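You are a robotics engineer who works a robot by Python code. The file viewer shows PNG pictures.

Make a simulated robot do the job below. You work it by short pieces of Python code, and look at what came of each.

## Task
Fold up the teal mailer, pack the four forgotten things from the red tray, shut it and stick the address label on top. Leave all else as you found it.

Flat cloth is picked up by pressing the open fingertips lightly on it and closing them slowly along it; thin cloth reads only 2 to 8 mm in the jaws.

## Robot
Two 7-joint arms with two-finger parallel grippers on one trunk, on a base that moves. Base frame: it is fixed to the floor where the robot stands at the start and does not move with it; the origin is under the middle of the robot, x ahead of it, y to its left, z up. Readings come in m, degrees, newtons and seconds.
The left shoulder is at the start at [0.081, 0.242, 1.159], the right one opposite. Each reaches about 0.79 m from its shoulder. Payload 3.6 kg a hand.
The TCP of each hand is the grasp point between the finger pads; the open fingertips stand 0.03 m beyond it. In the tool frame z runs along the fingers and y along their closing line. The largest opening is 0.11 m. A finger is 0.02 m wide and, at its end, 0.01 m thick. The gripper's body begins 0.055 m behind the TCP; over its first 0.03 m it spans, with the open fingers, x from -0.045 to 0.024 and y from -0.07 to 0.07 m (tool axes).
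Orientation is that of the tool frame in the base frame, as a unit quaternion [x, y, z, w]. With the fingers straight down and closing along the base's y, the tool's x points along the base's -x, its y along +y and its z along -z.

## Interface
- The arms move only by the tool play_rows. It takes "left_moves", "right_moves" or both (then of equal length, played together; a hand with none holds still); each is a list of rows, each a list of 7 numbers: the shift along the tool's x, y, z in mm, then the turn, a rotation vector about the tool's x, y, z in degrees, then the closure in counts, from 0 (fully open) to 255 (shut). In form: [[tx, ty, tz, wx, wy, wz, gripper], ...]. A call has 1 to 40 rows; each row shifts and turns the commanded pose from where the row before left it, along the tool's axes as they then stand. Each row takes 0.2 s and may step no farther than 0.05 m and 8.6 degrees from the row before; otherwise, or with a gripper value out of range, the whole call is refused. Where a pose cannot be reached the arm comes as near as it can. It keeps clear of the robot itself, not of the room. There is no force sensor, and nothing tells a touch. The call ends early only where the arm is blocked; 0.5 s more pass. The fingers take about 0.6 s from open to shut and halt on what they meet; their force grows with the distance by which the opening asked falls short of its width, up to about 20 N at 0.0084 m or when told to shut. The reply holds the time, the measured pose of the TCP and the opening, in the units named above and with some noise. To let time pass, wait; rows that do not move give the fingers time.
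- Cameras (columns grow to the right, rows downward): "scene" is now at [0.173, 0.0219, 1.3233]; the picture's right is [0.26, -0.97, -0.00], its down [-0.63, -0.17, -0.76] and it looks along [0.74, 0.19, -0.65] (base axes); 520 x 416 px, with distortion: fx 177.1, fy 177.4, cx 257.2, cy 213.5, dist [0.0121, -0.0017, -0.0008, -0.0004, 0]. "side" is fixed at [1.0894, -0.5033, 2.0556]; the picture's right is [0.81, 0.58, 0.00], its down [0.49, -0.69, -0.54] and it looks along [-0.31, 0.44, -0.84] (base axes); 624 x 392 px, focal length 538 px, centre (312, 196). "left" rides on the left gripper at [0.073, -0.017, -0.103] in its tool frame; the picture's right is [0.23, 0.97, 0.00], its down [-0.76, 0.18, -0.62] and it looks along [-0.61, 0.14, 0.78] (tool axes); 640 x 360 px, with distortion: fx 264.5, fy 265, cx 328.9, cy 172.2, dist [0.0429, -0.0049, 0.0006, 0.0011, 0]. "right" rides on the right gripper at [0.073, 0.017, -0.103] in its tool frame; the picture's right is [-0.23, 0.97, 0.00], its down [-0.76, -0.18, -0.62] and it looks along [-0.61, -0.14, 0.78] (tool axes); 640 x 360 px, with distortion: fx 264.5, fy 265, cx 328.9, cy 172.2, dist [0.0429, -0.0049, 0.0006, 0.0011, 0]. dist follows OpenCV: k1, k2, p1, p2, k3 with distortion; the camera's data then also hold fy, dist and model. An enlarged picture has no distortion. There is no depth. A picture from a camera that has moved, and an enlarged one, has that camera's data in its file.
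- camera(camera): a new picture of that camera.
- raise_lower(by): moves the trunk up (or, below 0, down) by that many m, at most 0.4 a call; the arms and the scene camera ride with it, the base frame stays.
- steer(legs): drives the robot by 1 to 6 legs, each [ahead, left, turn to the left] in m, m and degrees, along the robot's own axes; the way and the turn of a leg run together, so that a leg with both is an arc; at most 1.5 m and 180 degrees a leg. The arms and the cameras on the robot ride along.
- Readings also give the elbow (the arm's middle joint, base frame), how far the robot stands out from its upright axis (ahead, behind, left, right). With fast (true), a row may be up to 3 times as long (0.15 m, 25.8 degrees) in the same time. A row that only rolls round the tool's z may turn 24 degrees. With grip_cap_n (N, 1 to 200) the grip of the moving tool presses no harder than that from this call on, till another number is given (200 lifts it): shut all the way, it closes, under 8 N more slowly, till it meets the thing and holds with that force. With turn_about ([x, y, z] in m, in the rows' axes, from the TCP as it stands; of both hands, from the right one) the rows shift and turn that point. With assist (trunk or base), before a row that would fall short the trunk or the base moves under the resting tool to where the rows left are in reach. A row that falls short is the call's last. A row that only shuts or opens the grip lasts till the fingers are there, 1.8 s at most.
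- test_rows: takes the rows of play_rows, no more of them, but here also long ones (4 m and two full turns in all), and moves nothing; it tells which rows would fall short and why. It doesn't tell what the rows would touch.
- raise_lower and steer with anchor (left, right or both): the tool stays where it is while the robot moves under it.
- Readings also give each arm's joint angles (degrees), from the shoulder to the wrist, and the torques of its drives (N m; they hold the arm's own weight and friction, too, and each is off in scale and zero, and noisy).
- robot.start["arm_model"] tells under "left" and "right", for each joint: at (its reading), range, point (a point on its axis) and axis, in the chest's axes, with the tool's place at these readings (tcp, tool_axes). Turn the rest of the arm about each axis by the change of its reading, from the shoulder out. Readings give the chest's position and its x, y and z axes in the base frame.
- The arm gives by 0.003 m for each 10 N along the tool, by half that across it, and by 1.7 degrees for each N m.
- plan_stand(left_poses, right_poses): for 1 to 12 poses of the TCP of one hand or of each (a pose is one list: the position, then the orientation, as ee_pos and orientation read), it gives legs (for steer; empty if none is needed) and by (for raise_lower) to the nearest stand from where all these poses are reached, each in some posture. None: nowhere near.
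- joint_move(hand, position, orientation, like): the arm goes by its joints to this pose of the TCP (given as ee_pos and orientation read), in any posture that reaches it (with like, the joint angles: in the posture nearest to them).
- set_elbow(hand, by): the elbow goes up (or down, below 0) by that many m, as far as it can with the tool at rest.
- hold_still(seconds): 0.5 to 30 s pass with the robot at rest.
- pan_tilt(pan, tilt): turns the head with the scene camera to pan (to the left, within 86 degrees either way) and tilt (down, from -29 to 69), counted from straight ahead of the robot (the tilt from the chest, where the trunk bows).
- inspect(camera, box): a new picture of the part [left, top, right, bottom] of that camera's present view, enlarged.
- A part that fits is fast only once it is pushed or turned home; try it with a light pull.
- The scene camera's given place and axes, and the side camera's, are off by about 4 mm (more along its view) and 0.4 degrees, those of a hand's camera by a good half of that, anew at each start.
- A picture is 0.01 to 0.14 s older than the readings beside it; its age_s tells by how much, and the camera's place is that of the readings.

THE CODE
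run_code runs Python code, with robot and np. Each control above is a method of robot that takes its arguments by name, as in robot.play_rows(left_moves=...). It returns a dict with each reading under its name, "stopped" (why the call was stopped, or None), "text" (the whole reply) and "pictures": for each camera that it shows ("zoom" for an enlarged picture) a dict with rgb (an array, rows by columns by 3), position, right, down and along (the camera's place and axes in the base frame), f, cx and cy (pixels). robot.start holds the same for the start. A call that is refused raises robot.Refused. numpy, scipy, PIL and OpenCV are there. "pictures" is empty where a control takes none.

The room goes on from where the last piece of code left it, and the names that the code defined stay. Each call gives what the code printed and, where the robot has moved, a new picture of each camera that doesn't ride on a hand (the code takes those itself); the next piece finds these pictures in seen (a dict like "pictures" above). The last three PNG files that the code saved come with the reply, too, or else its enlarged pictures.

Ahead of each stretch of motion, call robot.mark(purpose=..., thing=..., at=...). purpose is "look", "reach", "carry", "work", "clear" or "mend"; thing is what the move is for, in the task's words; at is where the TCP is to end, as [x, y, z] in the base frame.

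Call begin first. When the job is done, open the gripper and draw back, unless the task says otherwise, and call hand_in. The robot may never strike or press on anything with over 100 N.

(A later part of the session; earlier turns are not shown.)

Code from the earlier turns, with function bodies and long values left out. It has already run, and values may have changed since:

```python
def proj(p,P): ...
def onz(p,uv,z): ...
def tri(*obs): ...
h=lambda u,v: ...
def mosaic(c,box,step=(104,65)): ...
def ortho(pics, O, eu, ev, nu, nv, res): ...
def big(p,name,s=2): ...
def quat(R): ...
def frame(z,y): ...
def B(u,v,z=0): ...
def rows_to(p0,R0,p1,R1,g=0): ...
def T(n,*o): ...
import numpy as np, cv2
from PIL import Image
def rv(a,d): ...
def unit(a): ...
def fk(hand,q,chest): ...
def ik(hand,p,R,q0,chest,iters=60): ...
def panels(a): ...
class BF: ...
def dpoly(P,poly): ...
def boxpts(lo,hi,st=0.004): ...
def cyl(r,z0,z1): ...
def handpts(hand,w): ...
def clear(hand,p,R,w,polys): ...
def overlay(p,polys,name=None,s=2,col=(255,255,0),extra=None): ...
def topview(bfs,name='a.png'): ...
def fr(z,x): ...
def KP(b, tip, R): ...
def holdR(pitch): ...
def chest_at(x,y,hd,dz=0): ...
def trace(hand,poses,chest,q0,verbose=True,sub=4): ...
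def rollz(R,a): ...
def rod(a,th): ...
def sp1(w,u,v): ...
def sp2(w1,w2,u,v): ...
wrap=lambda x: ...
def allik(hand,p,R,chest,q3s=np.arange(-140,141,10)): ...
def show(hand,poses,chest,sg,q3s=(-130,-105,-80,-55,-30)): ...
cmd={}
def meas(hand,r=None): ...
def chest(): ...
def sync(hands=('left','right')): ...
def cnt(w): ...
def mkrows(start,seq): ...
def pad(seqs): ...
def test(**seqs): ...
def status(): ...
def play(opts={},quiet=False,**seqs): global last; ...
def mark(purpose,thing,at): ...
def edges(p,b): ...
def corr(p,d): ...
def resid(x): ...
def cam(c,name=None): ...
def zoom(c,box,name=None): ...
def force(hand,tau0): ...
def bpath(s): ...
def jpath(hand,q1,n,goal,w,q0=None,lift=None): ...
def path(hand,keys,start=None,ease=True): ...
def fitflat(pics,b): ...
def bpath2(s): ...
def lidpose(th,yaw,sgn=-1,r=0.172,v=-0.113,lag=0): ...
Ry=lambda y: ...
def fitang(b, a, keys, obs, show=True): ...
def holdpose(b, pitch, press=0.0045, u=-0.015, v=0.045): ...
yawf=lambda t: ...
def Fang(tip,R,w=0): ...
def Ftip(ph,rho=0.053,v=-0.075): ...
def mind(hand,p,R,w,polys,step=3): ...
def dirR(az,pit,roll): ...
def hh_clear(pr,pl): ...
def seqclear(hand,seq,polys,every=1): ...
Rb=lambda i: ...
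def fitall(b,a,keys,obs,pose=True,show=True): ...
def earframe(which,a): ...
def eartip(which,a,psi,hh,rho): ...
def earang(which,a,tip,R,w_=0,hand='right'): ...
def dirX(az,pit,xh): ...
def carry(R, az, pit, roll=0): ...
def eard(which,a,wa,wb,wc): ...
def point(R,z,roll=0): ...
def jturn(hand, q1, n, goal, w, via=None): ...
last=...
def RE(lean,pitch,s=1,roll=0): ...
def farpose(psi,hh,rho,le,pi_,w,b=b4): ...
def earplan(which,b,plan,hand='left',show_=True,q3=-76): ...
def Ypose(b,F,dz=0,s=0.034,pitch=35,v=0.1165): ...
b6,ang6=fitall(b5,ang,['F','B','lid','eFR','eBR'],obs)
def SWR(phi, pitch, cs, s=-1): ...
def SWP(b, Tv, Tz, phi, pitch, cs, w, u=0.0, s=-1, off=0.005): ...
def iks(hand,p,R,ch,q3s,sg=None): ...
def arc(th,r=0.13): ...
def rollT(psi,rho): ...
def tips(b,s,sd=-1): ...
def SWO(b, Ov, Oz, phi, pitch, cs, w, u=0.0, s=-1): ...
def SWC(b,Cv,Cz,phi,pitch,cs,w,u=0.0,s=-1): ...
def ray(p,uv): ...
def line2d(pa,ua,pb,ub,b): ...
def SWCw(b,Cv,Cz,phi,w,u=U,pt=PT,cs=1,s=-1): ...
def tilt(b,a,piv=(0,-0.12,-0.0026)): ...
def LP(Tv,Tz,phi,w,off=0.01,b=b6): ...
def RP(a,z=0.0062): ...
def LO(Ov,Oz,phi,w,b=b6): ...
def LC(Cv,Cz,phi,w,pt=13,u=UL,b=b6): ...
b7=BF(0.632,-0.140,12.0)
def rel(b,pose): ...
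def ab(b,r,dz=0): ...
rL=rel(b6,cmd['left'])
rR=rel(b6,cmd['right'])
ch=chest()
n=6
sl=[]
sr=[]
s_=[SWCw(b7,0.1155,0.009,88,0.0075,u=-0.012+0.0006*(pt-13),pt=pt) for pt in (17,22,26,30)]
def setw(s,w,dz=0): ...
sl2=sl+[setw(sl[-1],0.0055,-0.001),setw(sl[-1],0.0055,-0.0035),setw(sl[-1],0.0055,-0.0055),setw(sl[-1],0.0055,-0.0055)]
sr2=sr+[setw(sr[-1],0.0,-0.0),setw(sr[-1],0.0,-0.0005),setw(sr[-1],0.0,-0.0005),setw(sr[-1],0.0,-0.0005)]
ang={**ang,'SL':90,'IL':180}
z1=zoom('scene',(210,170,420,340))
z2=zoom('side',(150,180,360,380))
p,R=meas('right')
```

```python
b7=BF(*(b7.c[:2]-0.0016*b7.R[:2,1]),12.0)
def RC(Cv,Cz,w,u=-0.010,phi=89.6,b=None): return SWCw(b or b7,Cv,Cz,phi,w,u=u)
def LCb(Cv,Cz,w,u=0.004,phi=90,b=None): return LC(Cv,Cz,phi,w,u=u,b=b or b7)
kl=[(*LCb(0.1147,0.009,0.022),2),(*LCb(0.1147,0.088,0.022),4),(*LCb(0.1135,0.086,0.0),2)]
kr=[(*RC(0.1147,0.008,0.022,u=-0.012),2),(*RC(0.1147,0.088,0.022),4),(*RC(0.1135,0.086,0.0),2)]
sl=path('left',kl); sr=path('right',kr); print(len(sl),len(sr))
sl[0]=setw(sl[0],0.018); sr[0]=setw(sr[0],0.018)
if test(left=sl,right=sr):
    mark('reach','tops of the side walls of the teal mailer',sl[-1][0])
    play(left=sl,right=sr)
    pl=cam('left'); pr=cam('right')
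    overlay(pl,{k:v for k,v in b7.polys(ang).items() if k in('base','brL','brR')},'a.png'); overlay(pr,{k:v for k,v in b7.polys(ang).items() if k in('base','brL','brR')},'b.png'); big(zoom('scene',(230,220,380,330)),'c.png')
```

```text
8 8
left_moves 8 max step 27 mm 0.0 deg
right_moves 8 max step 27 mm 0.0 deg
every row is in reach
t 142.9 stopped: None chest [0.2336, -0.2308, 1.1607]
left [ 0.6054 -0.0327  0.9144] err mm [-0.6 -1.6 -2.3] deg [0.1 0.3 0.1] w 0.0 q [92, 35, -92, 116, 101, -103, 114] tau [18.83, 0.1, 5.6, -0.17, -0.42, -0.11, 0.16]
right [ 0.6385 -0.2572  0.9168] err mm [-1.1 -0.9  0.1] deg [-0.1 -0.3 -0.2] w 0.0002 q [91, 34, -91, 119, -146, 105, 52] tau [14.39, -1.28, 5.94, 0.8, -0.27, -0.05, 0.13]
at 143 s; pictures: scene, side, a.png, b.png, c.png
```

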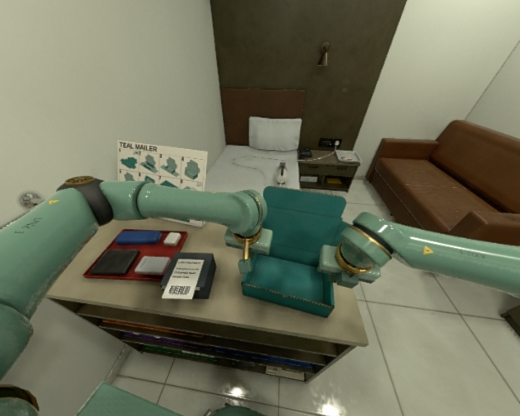

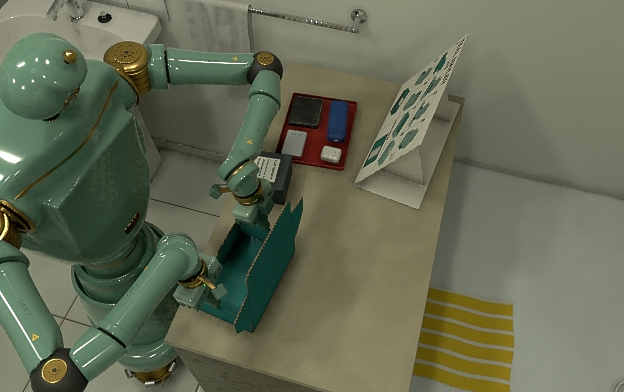

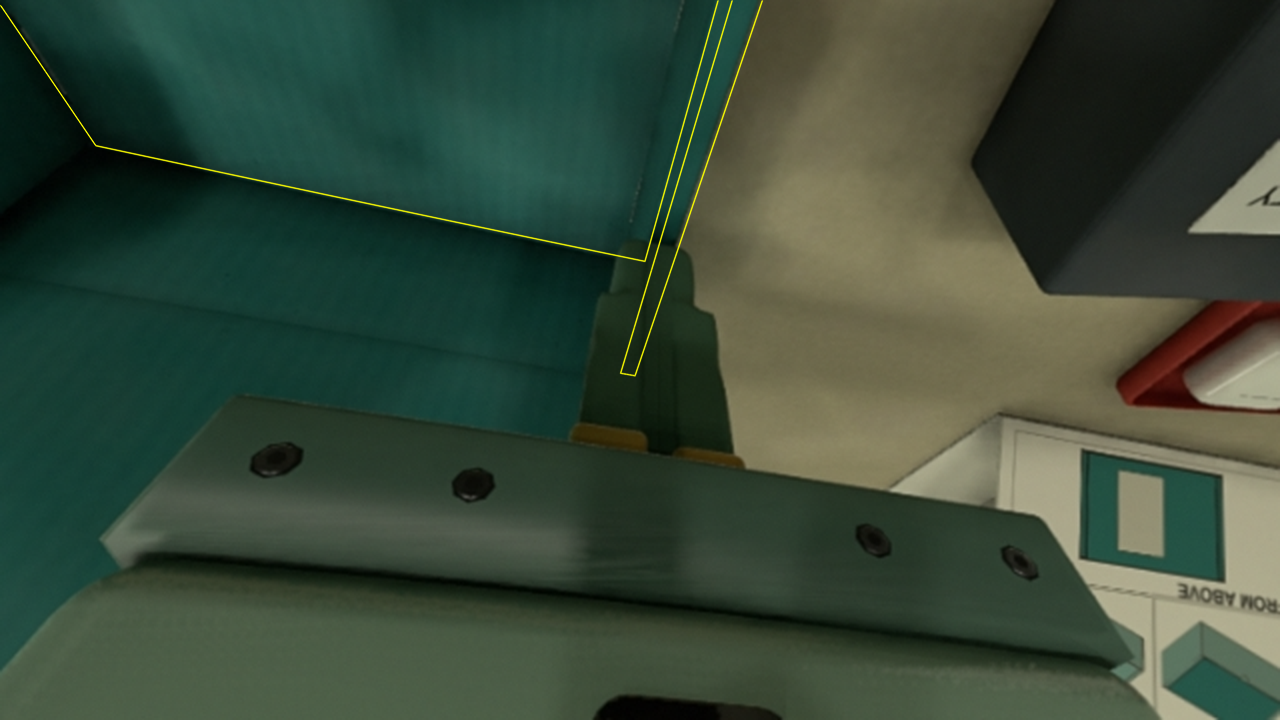

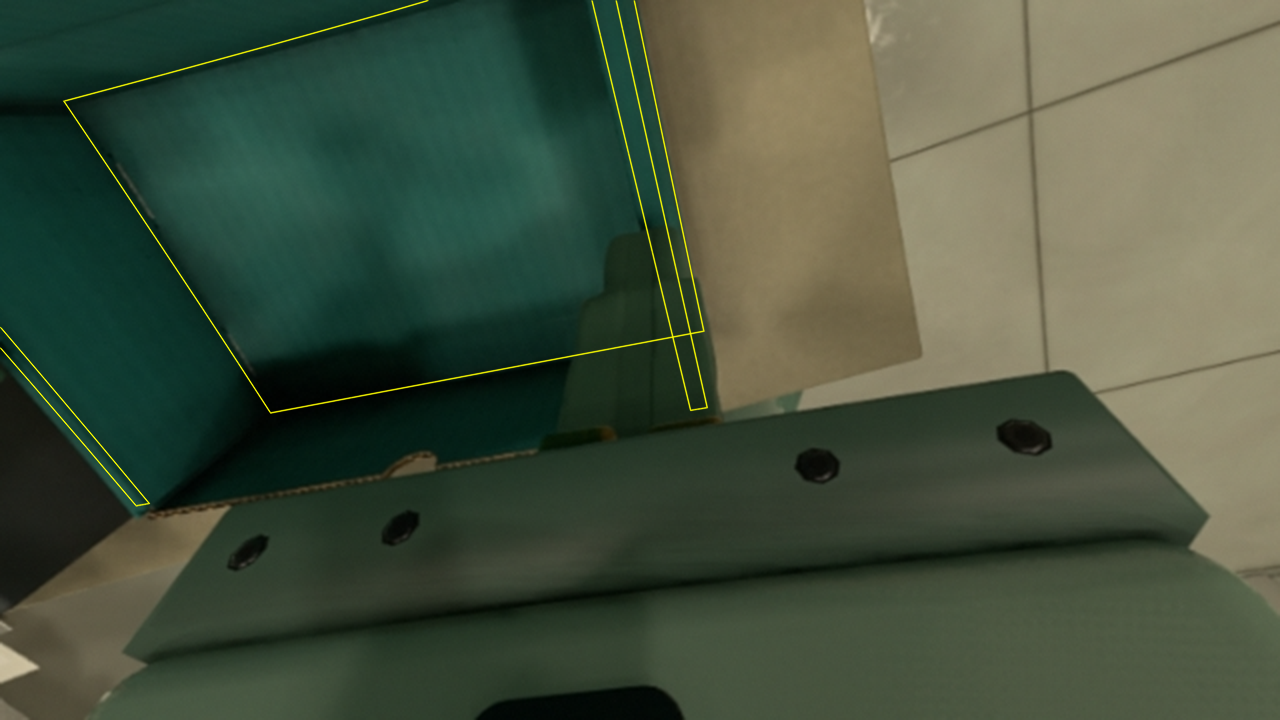

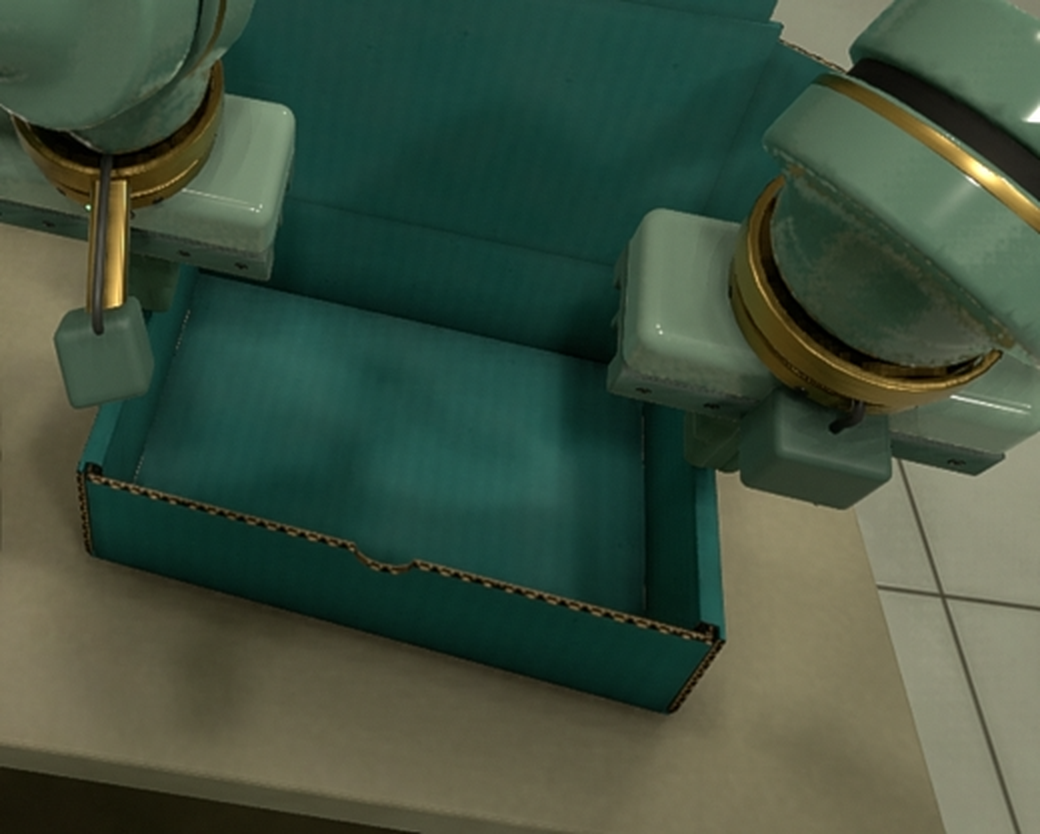

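```python
def tabpics():
    out=[]
    pr=cam('right'); pl=cam('left')
    for c,p,pt in (('right',pr,(0.0405,0.111,0)),('right',pr,(-0.0405,0.111,0)),('left',pl,(0.0405,-0.111,0))):
        u,v=proj(p,b7.p(*pt))[0]; u=min(max(u,54),586); v=min(max(v,30),330); z=zoom(c,(u-53,v-30,u+53,v+30)); out.append(z['rgb'][:356,160:480])
    ps=cam('scene')
    for pt in ((0.0,0.111,0),(0.0,-0.111,0)):
        u,v=proj(ps,b7.p(*pt))[0]; z=zoom('scene',(u-30,v-28,u+30,v+28)); im=Image.fromarray(z['rgb']); out.append(np.array(im.resize((int(im.width*356/im.height),356)))[:,60:380])
    return np.concatenate([o[:356] for o in out],1)
def gain(a,g=2.0): return np.clip(a.astype(float)*g,0,255).astype(np.uint8)
A=tabpics()
tl0=np.array(last['left_joint torques']); tr0=np.array(last['right_joint torques'])
sl=[LCb(0.1105,0.082,0),LCb(0.1098,0.0765,0),LCb(0.1098,0.0725,0),LCb(0.1098,0.0700,0),LCb(0.1098,0.0700,0)]
sr=[RC(0.1095,0.081,0),RC(0.1080,0.0755,0),RC(0.1080,0.0715,0),RC(0.1080,0.0690,0),RC(0.1080,0.0690,0)]
mark('work','tops of the side walls of the teal mailer',sl[-1][0])
play(left=sl,right=sr)
print(force('left',tl0),force('right',tr0))
for hnd in('left','right'):
    p,R=meas(hnd); print(b7.inv(p+0.03*R[:,2]).round(4))
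B=tabpics(); Image.fromarray(gain(np.concatenate([A,B],0))).save('a.png')
big(zoom('scene',(230,220,380,330)),'c.png')
```

```text
t 144.1 stopped: None chest [0.2324, -0.2315, 1.1617]
left [ 0.6064 -0.0346  0.9046] err mm [-0.4  0.1  3.9] deg [0.  0.1 0. ] w 0.0 q [90, 34, -92, 115, 98, -102, 114] tau [12.39, 1.31, 2.72, -0.06, 0.61, 0.06, 0.07]
right [ 0.6362 -0.2513  0.9044] err mm [-2.2 -0.4  4.7] deg [ 0.2 -0.5 -0.2] w 0.0002 q [89, 33, -92, 117, -147, 104, 53] tau [11.2, -0.86, 3.31, 0.35, 0.21, 0.1, 0.11]
[ 3.3 -1.  11. ] [-0.   0.3  8.2]
[0.0036 0.11   0.0739]
[-0.012  -0.1079  0.0737]
at 144 s; pictures: scene, side, a.png, c.png
```

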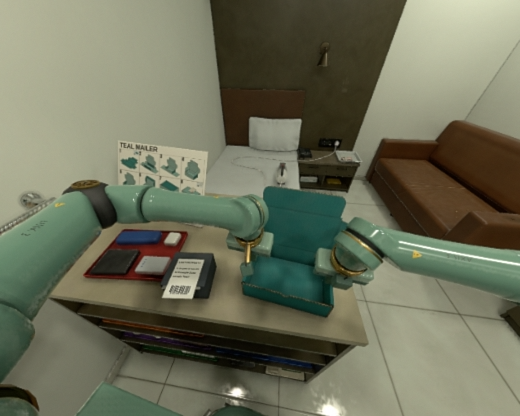

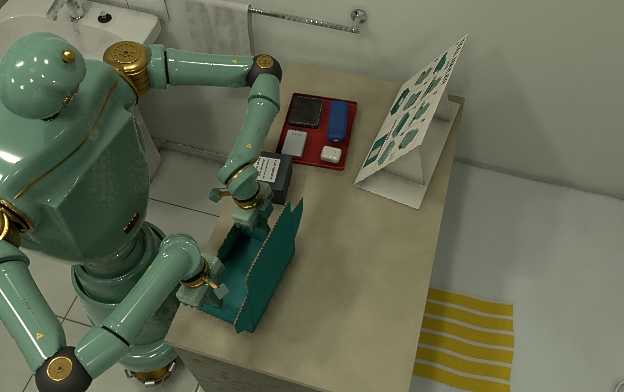

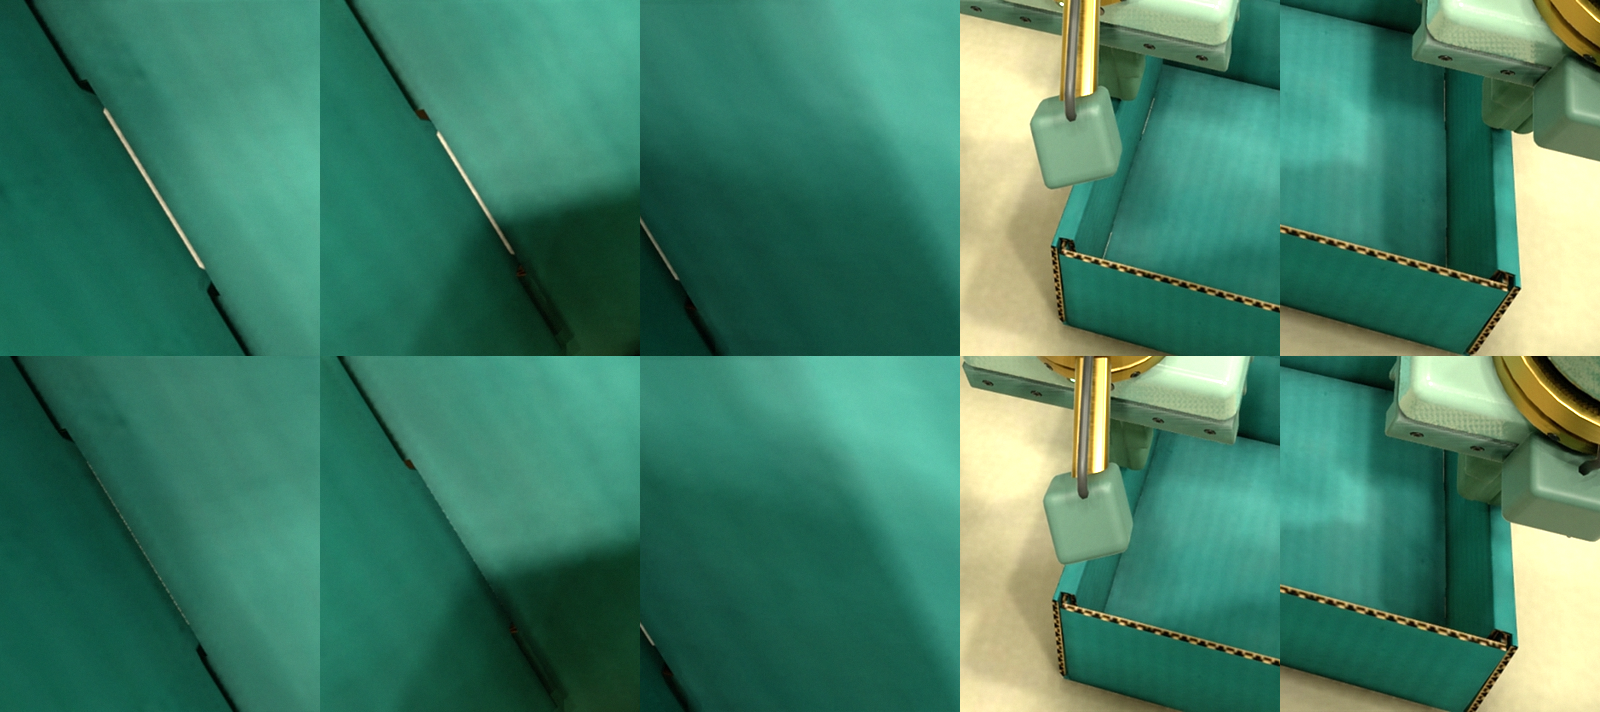

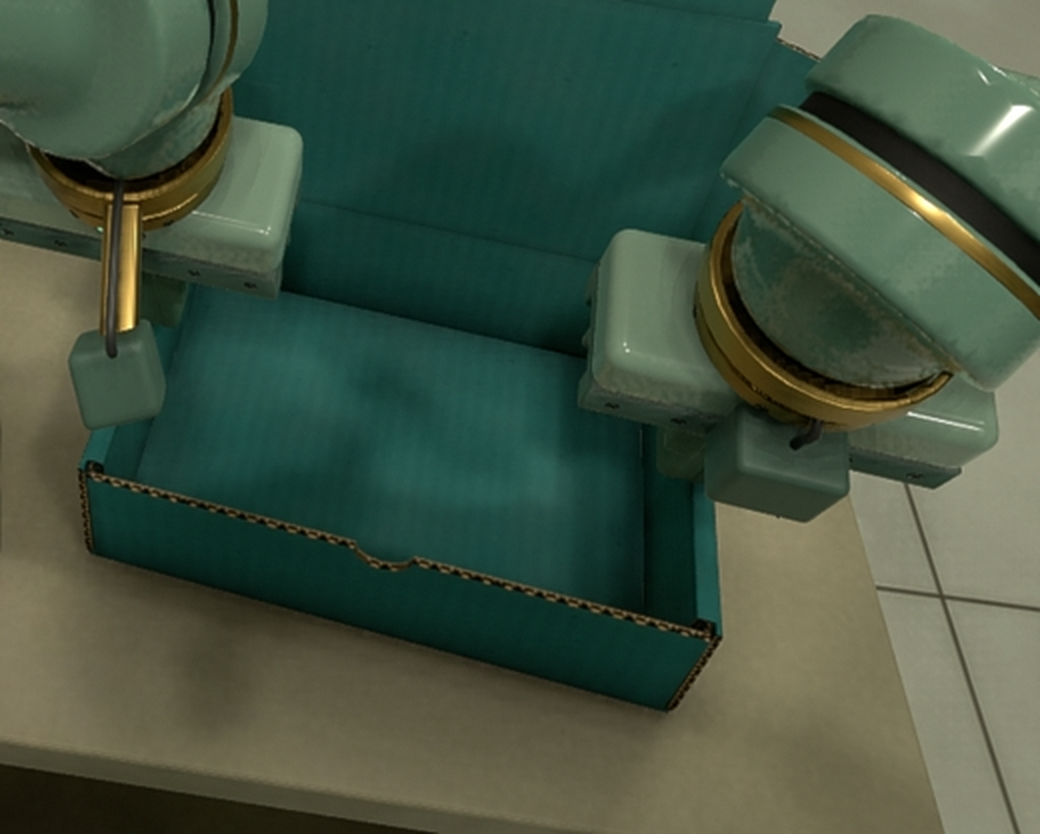

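```python
big(zoom('left',(0,0,107,80)),'a.png'); big(zoom('scene',(305,265,345,310)),'b.png'); big(zoom('right',(270,0,377,130)),'c.png')
```

```text
at 144 s; pictures: a.png, b.png, c.png
```

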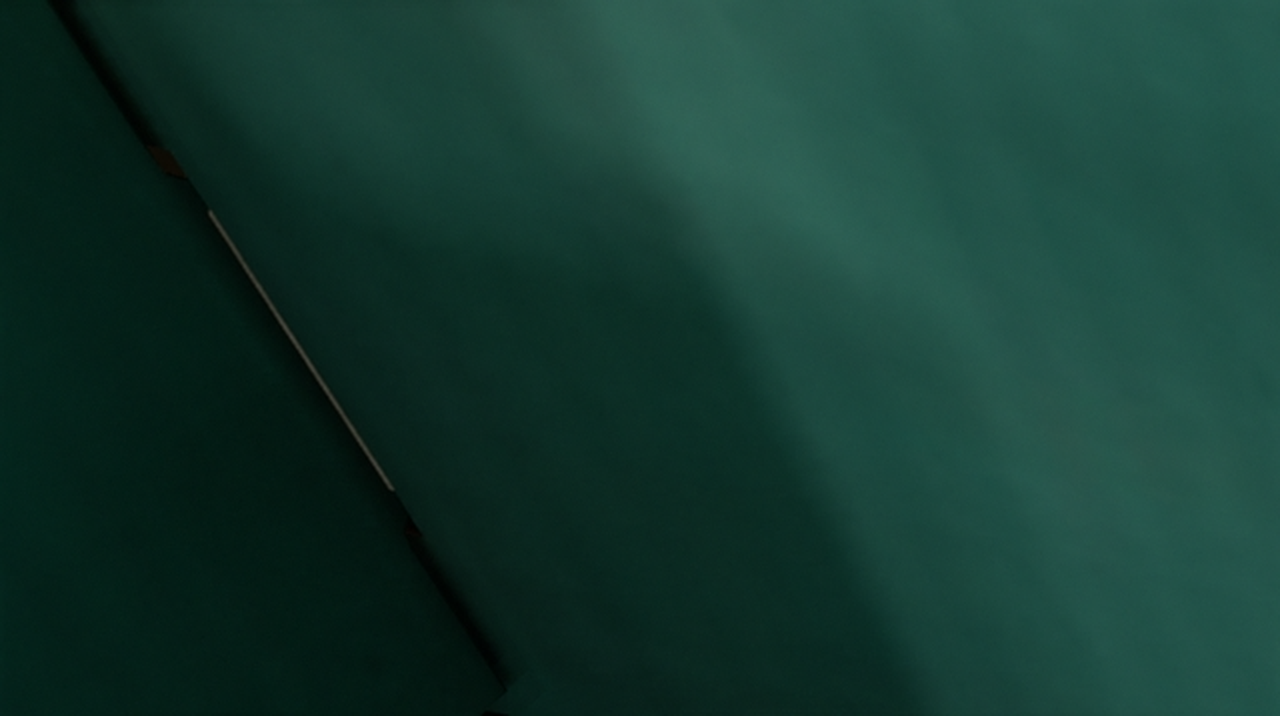

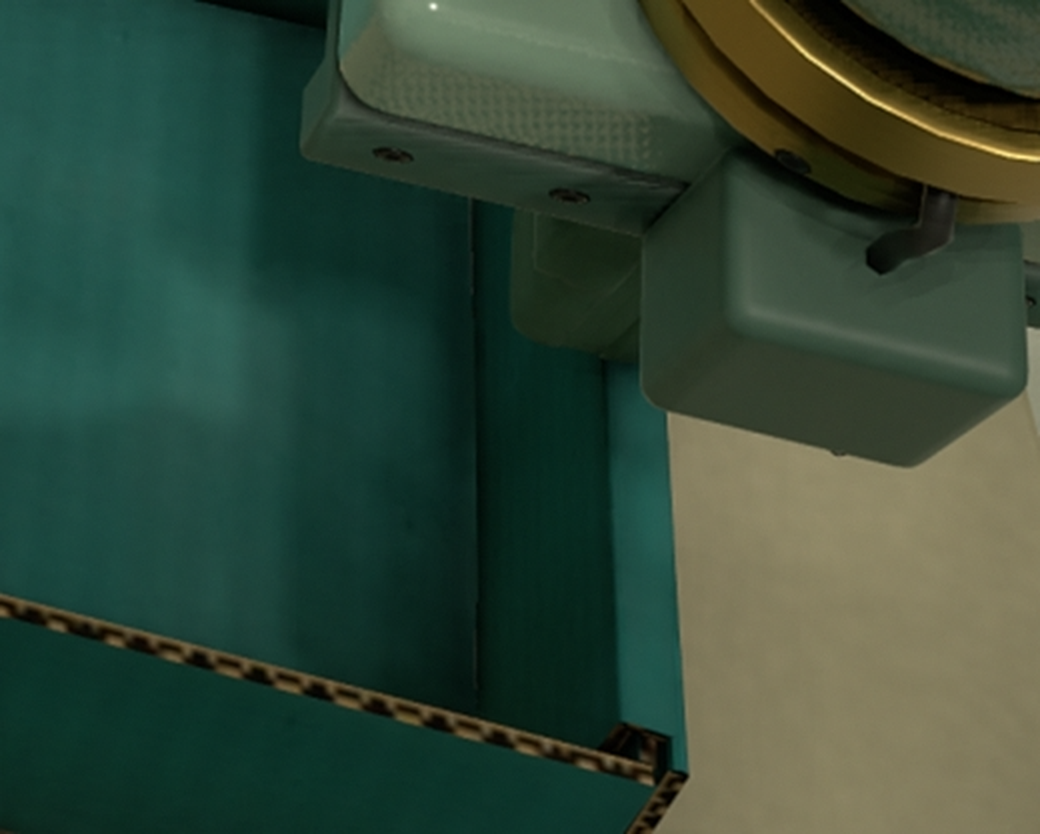

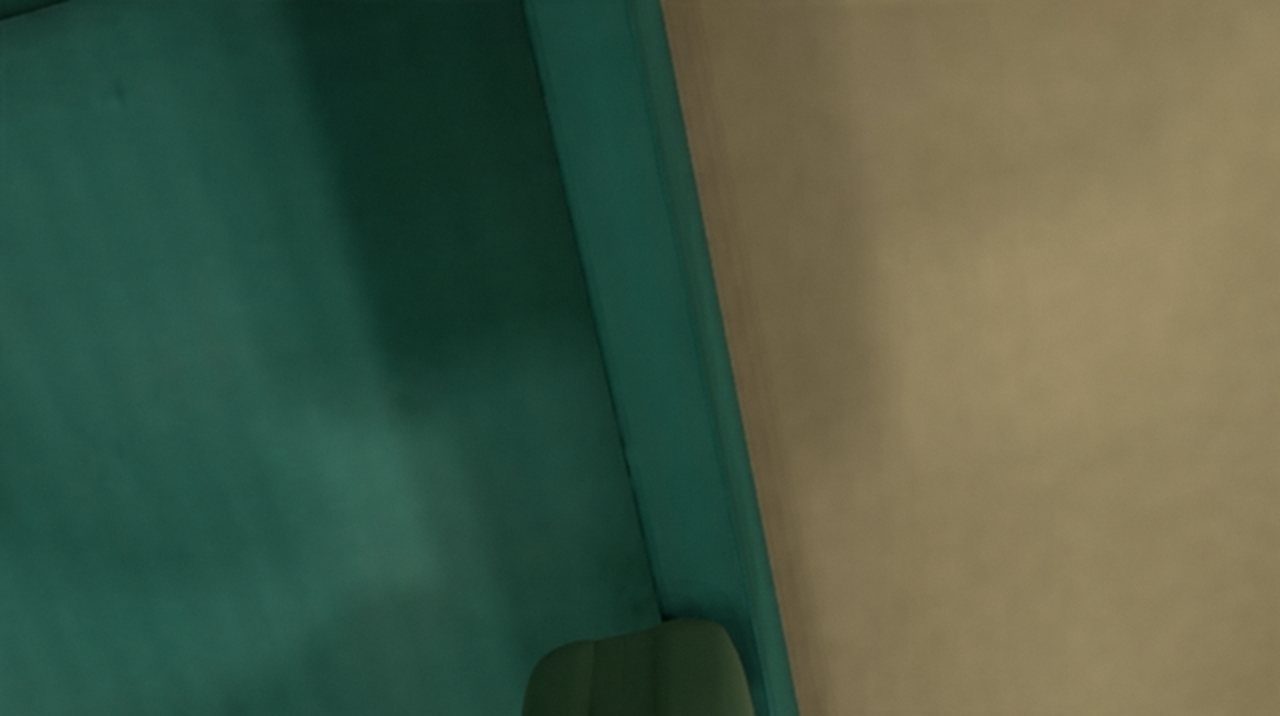

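```python
sl=[LCb(0.1098,0.068,0),LCb(0.1098,0.0665,0),LCb(0.1098,0.0665,0)]
sr=[RC(0.1078,0.0655,0),RC(0.1078,0.063,0),RC(0.1078,0.063,0)]
play(left=sl,right=sr)
print(force('left',tl0),force('right',tr0))
for hnd in('left','right'):
    p,R=meas(hnd); print(b7.inv(p+0.03*R[:,2]).round(4))
C=tabpics(); Image.fromarray(gain(np.concatenate([B,C],0))).save('a.png')
big(zoom('left',(0,0,107,80)),'b.png')
```

```text
t 144.9 stopped: None chest [0.232, -0.2327, 1.1617]
left [ 0.6062 -0.0344  0.9041] err mm [-0.6  0.3  6.9] deg [ 0.1 -0.3 -0.1] w 0.0 q [90, 34, -92, 115, 98, -102, 114] tau [8.69, 0.51, 0.98, -0.36, 1.53, 0.21, 0.16]
right [ 0.6373 -0.2509  0.9042] err mm [-1.1 -0.2 10.5] deg [ 0.1 -0.8 -0.2] w 0.0002 q [89, 33, -92, 117, -148, 104, 53] tau [6.76, -0.33, -0.39, -0.64, 0.66, 0.34, 0.12]
[ 2.8  1.3 19.3] [-1.1  0.1 20.5]
[0.0036 0.1102 0.0734]
[-0.0107 -0.1078  0.0736]
at 145 s; pictures: scene, side, a.png, b.png
```

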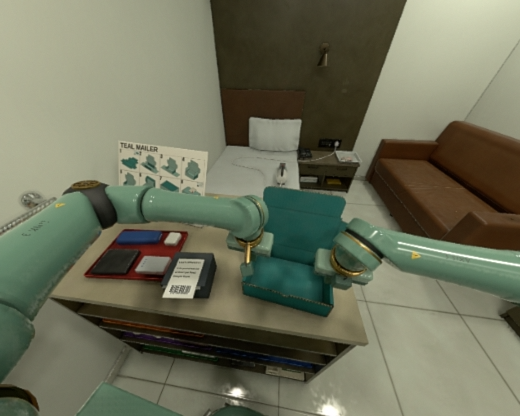

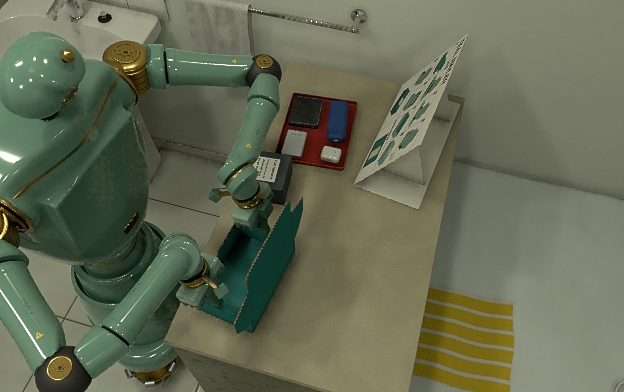

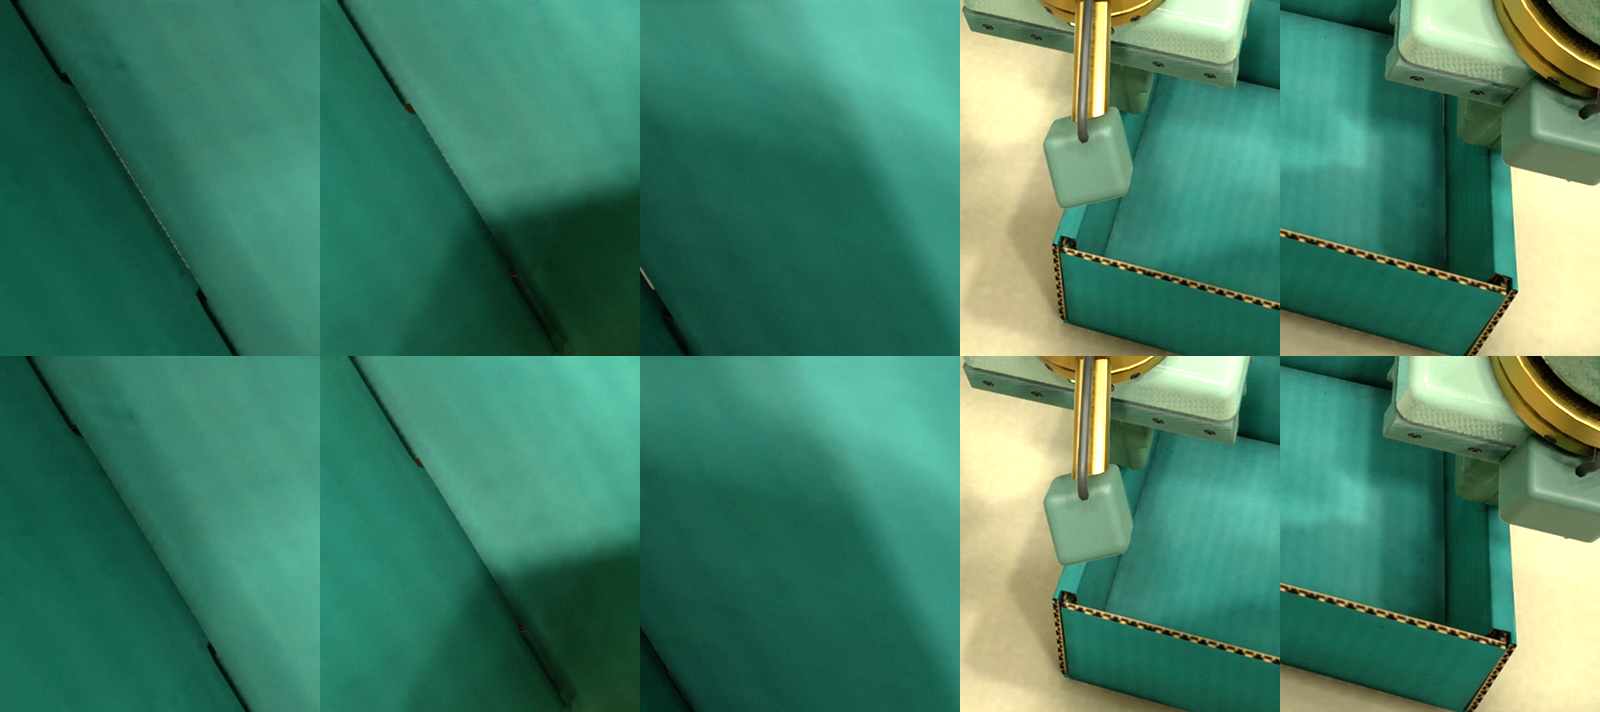

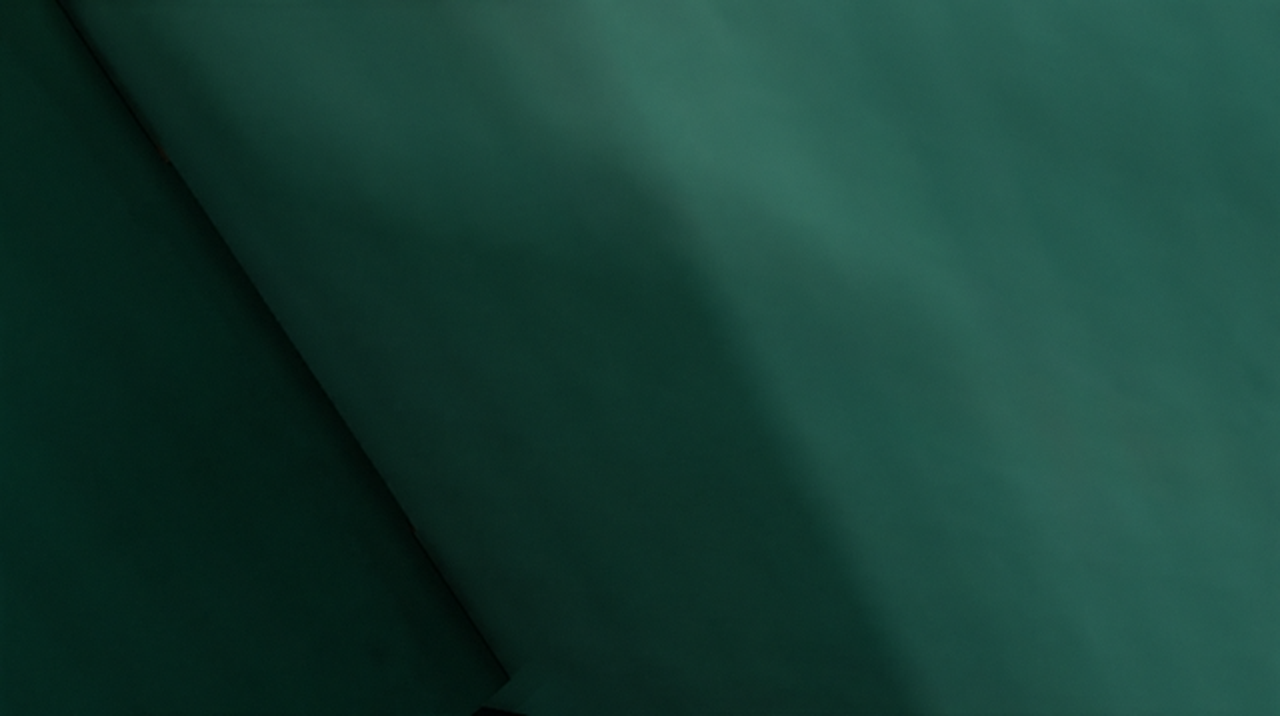

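```python
zz=zoom('right',(20,55,127,135)); Image.fromarray(gain(np.array(Image.fromarray(zz['rgb']).resize((1280,716),Image.LANCZOS)),2)).save('a.png')
zy=zoom('left',(0,0,107,80)); Image.fromarray(gain(np.array(Image.fromarray(zy['rgb']).resize((1280,716),Image.LANCZOS)),2.5)).save('b.png')
print(zz['f'],zy['f'],b7.inv(zz['position']),b7.inv(zy['position']))
big(zoom('scene',(232,255,272,300)),'c.png')
```

```text
1211.2 1215.0 [ 0.02665353 -0.12582998  0.21796451] [-0.10203419  0.0909452   0.18568127]
at 145 s; pictures: a.png, b.png, c.png
```

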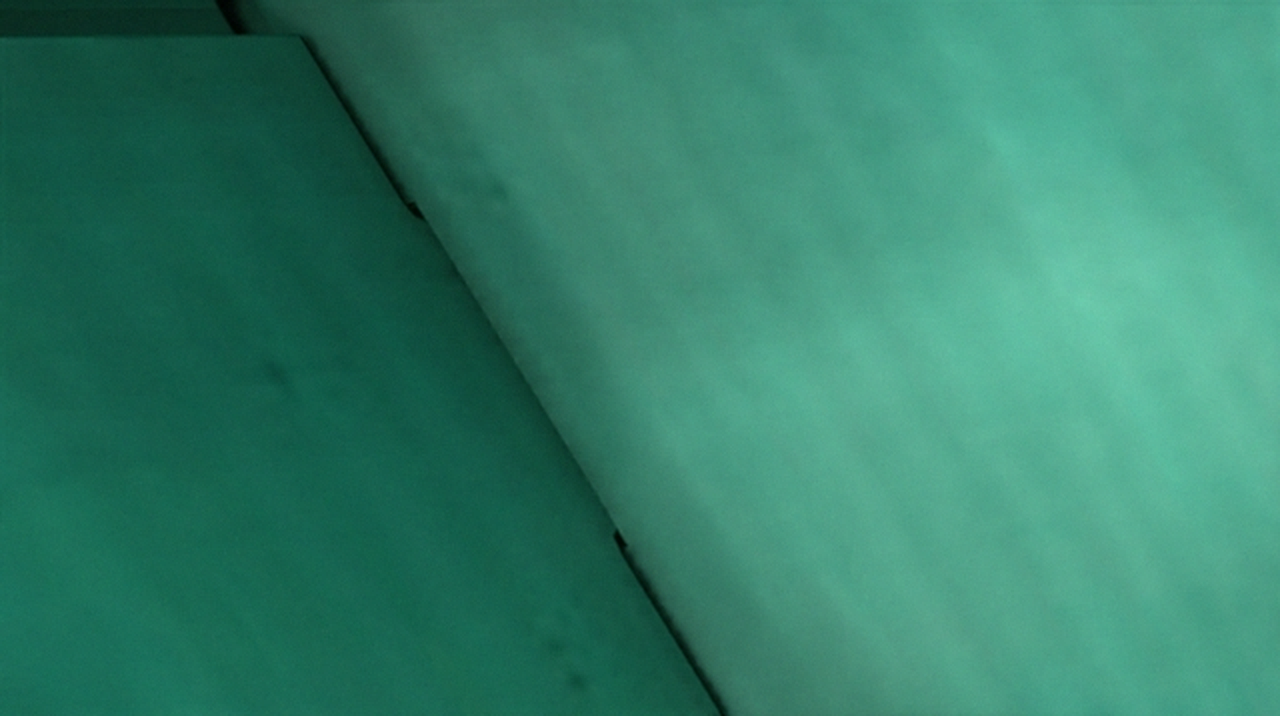

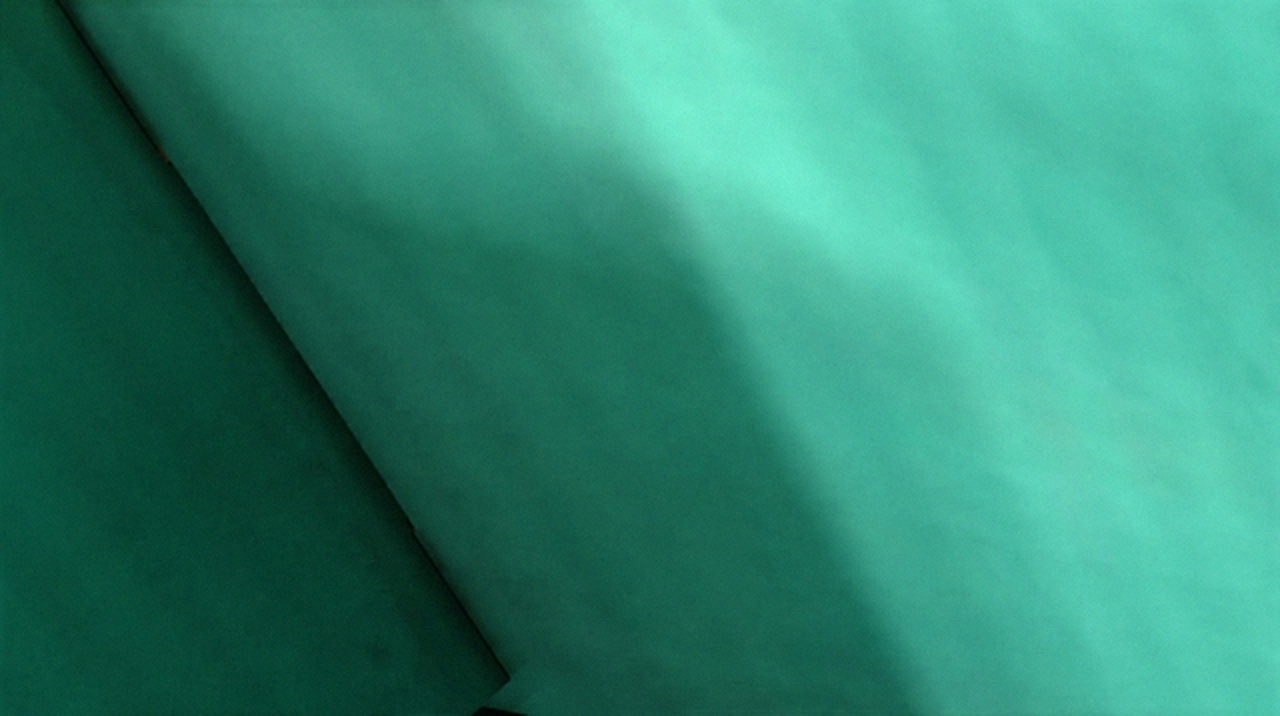

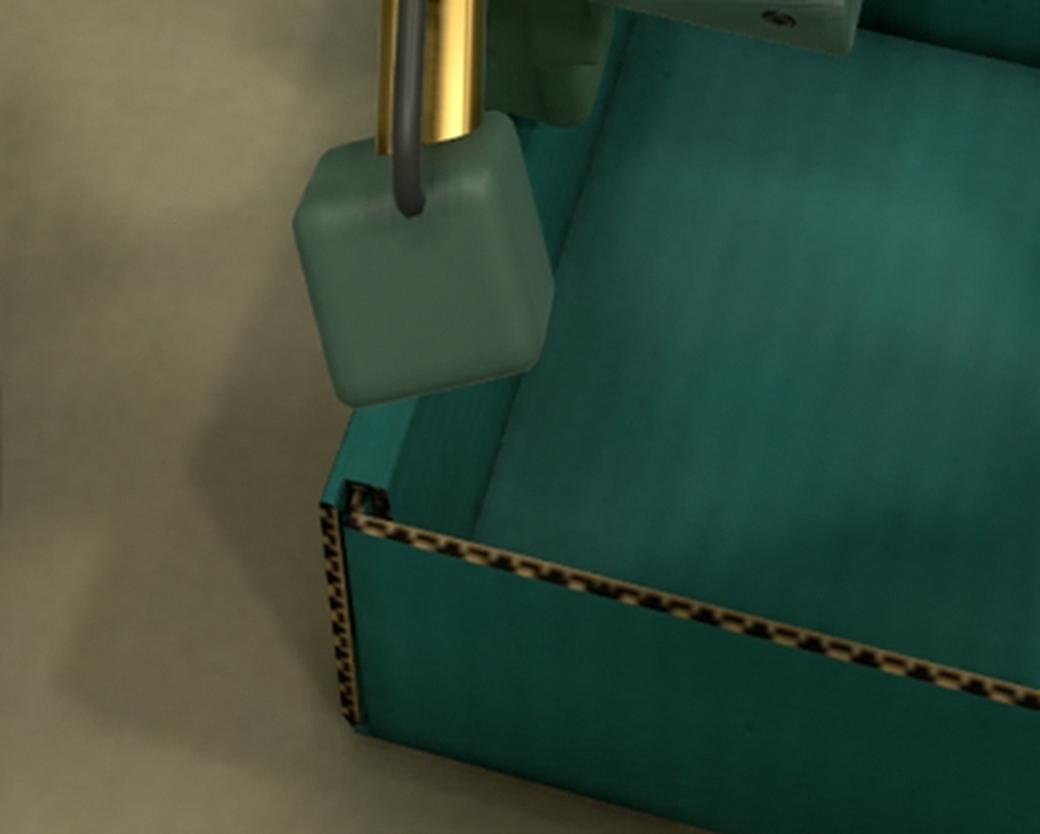

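```python
sl=[LCb(0.1098,0.076,0),LCb(0.1098,0.086,0)]
sr=[RC(0.1078,0.075,0),RC(0.1078,0.086,0)]
mark('clear','side walls of the teal mailer',sl[-1][0])
play(left=sl,right=sr)
D=tabpics(); Image.fromarray(gain(np.concatenate([C,D],0))).save('a.png')
zz=zoom('right',(20,55,127,135)); Image.fromarray(gain(np.array(Image.fromarray(zz['rgb']).resize((1280,716),Image.LANCZOS)),2)).save('b.png')
zy=zoom('left',(0,0,107,80)); Image.fromarray(gain(np.array(Image.fromarray(zy['rgb']).resize((1280,716),Image.LANCZOS)),2.5)).save('c.png')
```

```text
t 145.8 stopped: None chest [0.2351, -0.2315, 1.1625]
left [ 0.6081 -0.0372  0.9164] err mm [ 1.3 -2.5 -0.3] deg [-0.   0.3  0. ] w 0.0 q [92, 34, -92, 115, 101, -103, 114] tau [18.77, 0.13, 5.73, 0.24, -0.33, -0.15, 0.05]
right [ 0.6372 -0.2514  0.915 ] err mm [-1.2 -0.7 -1.7] deg [ 0.1 -0.3 -0. ] w 0.0002 q [91, 33, -91, 118, -146, 105, 53] tau [14.18, -0.63, 6.56, 0.61, -0.29, -0.21, 0.11]
at 146 s; pictures: scene, side, a.png, b.png, c.png
```

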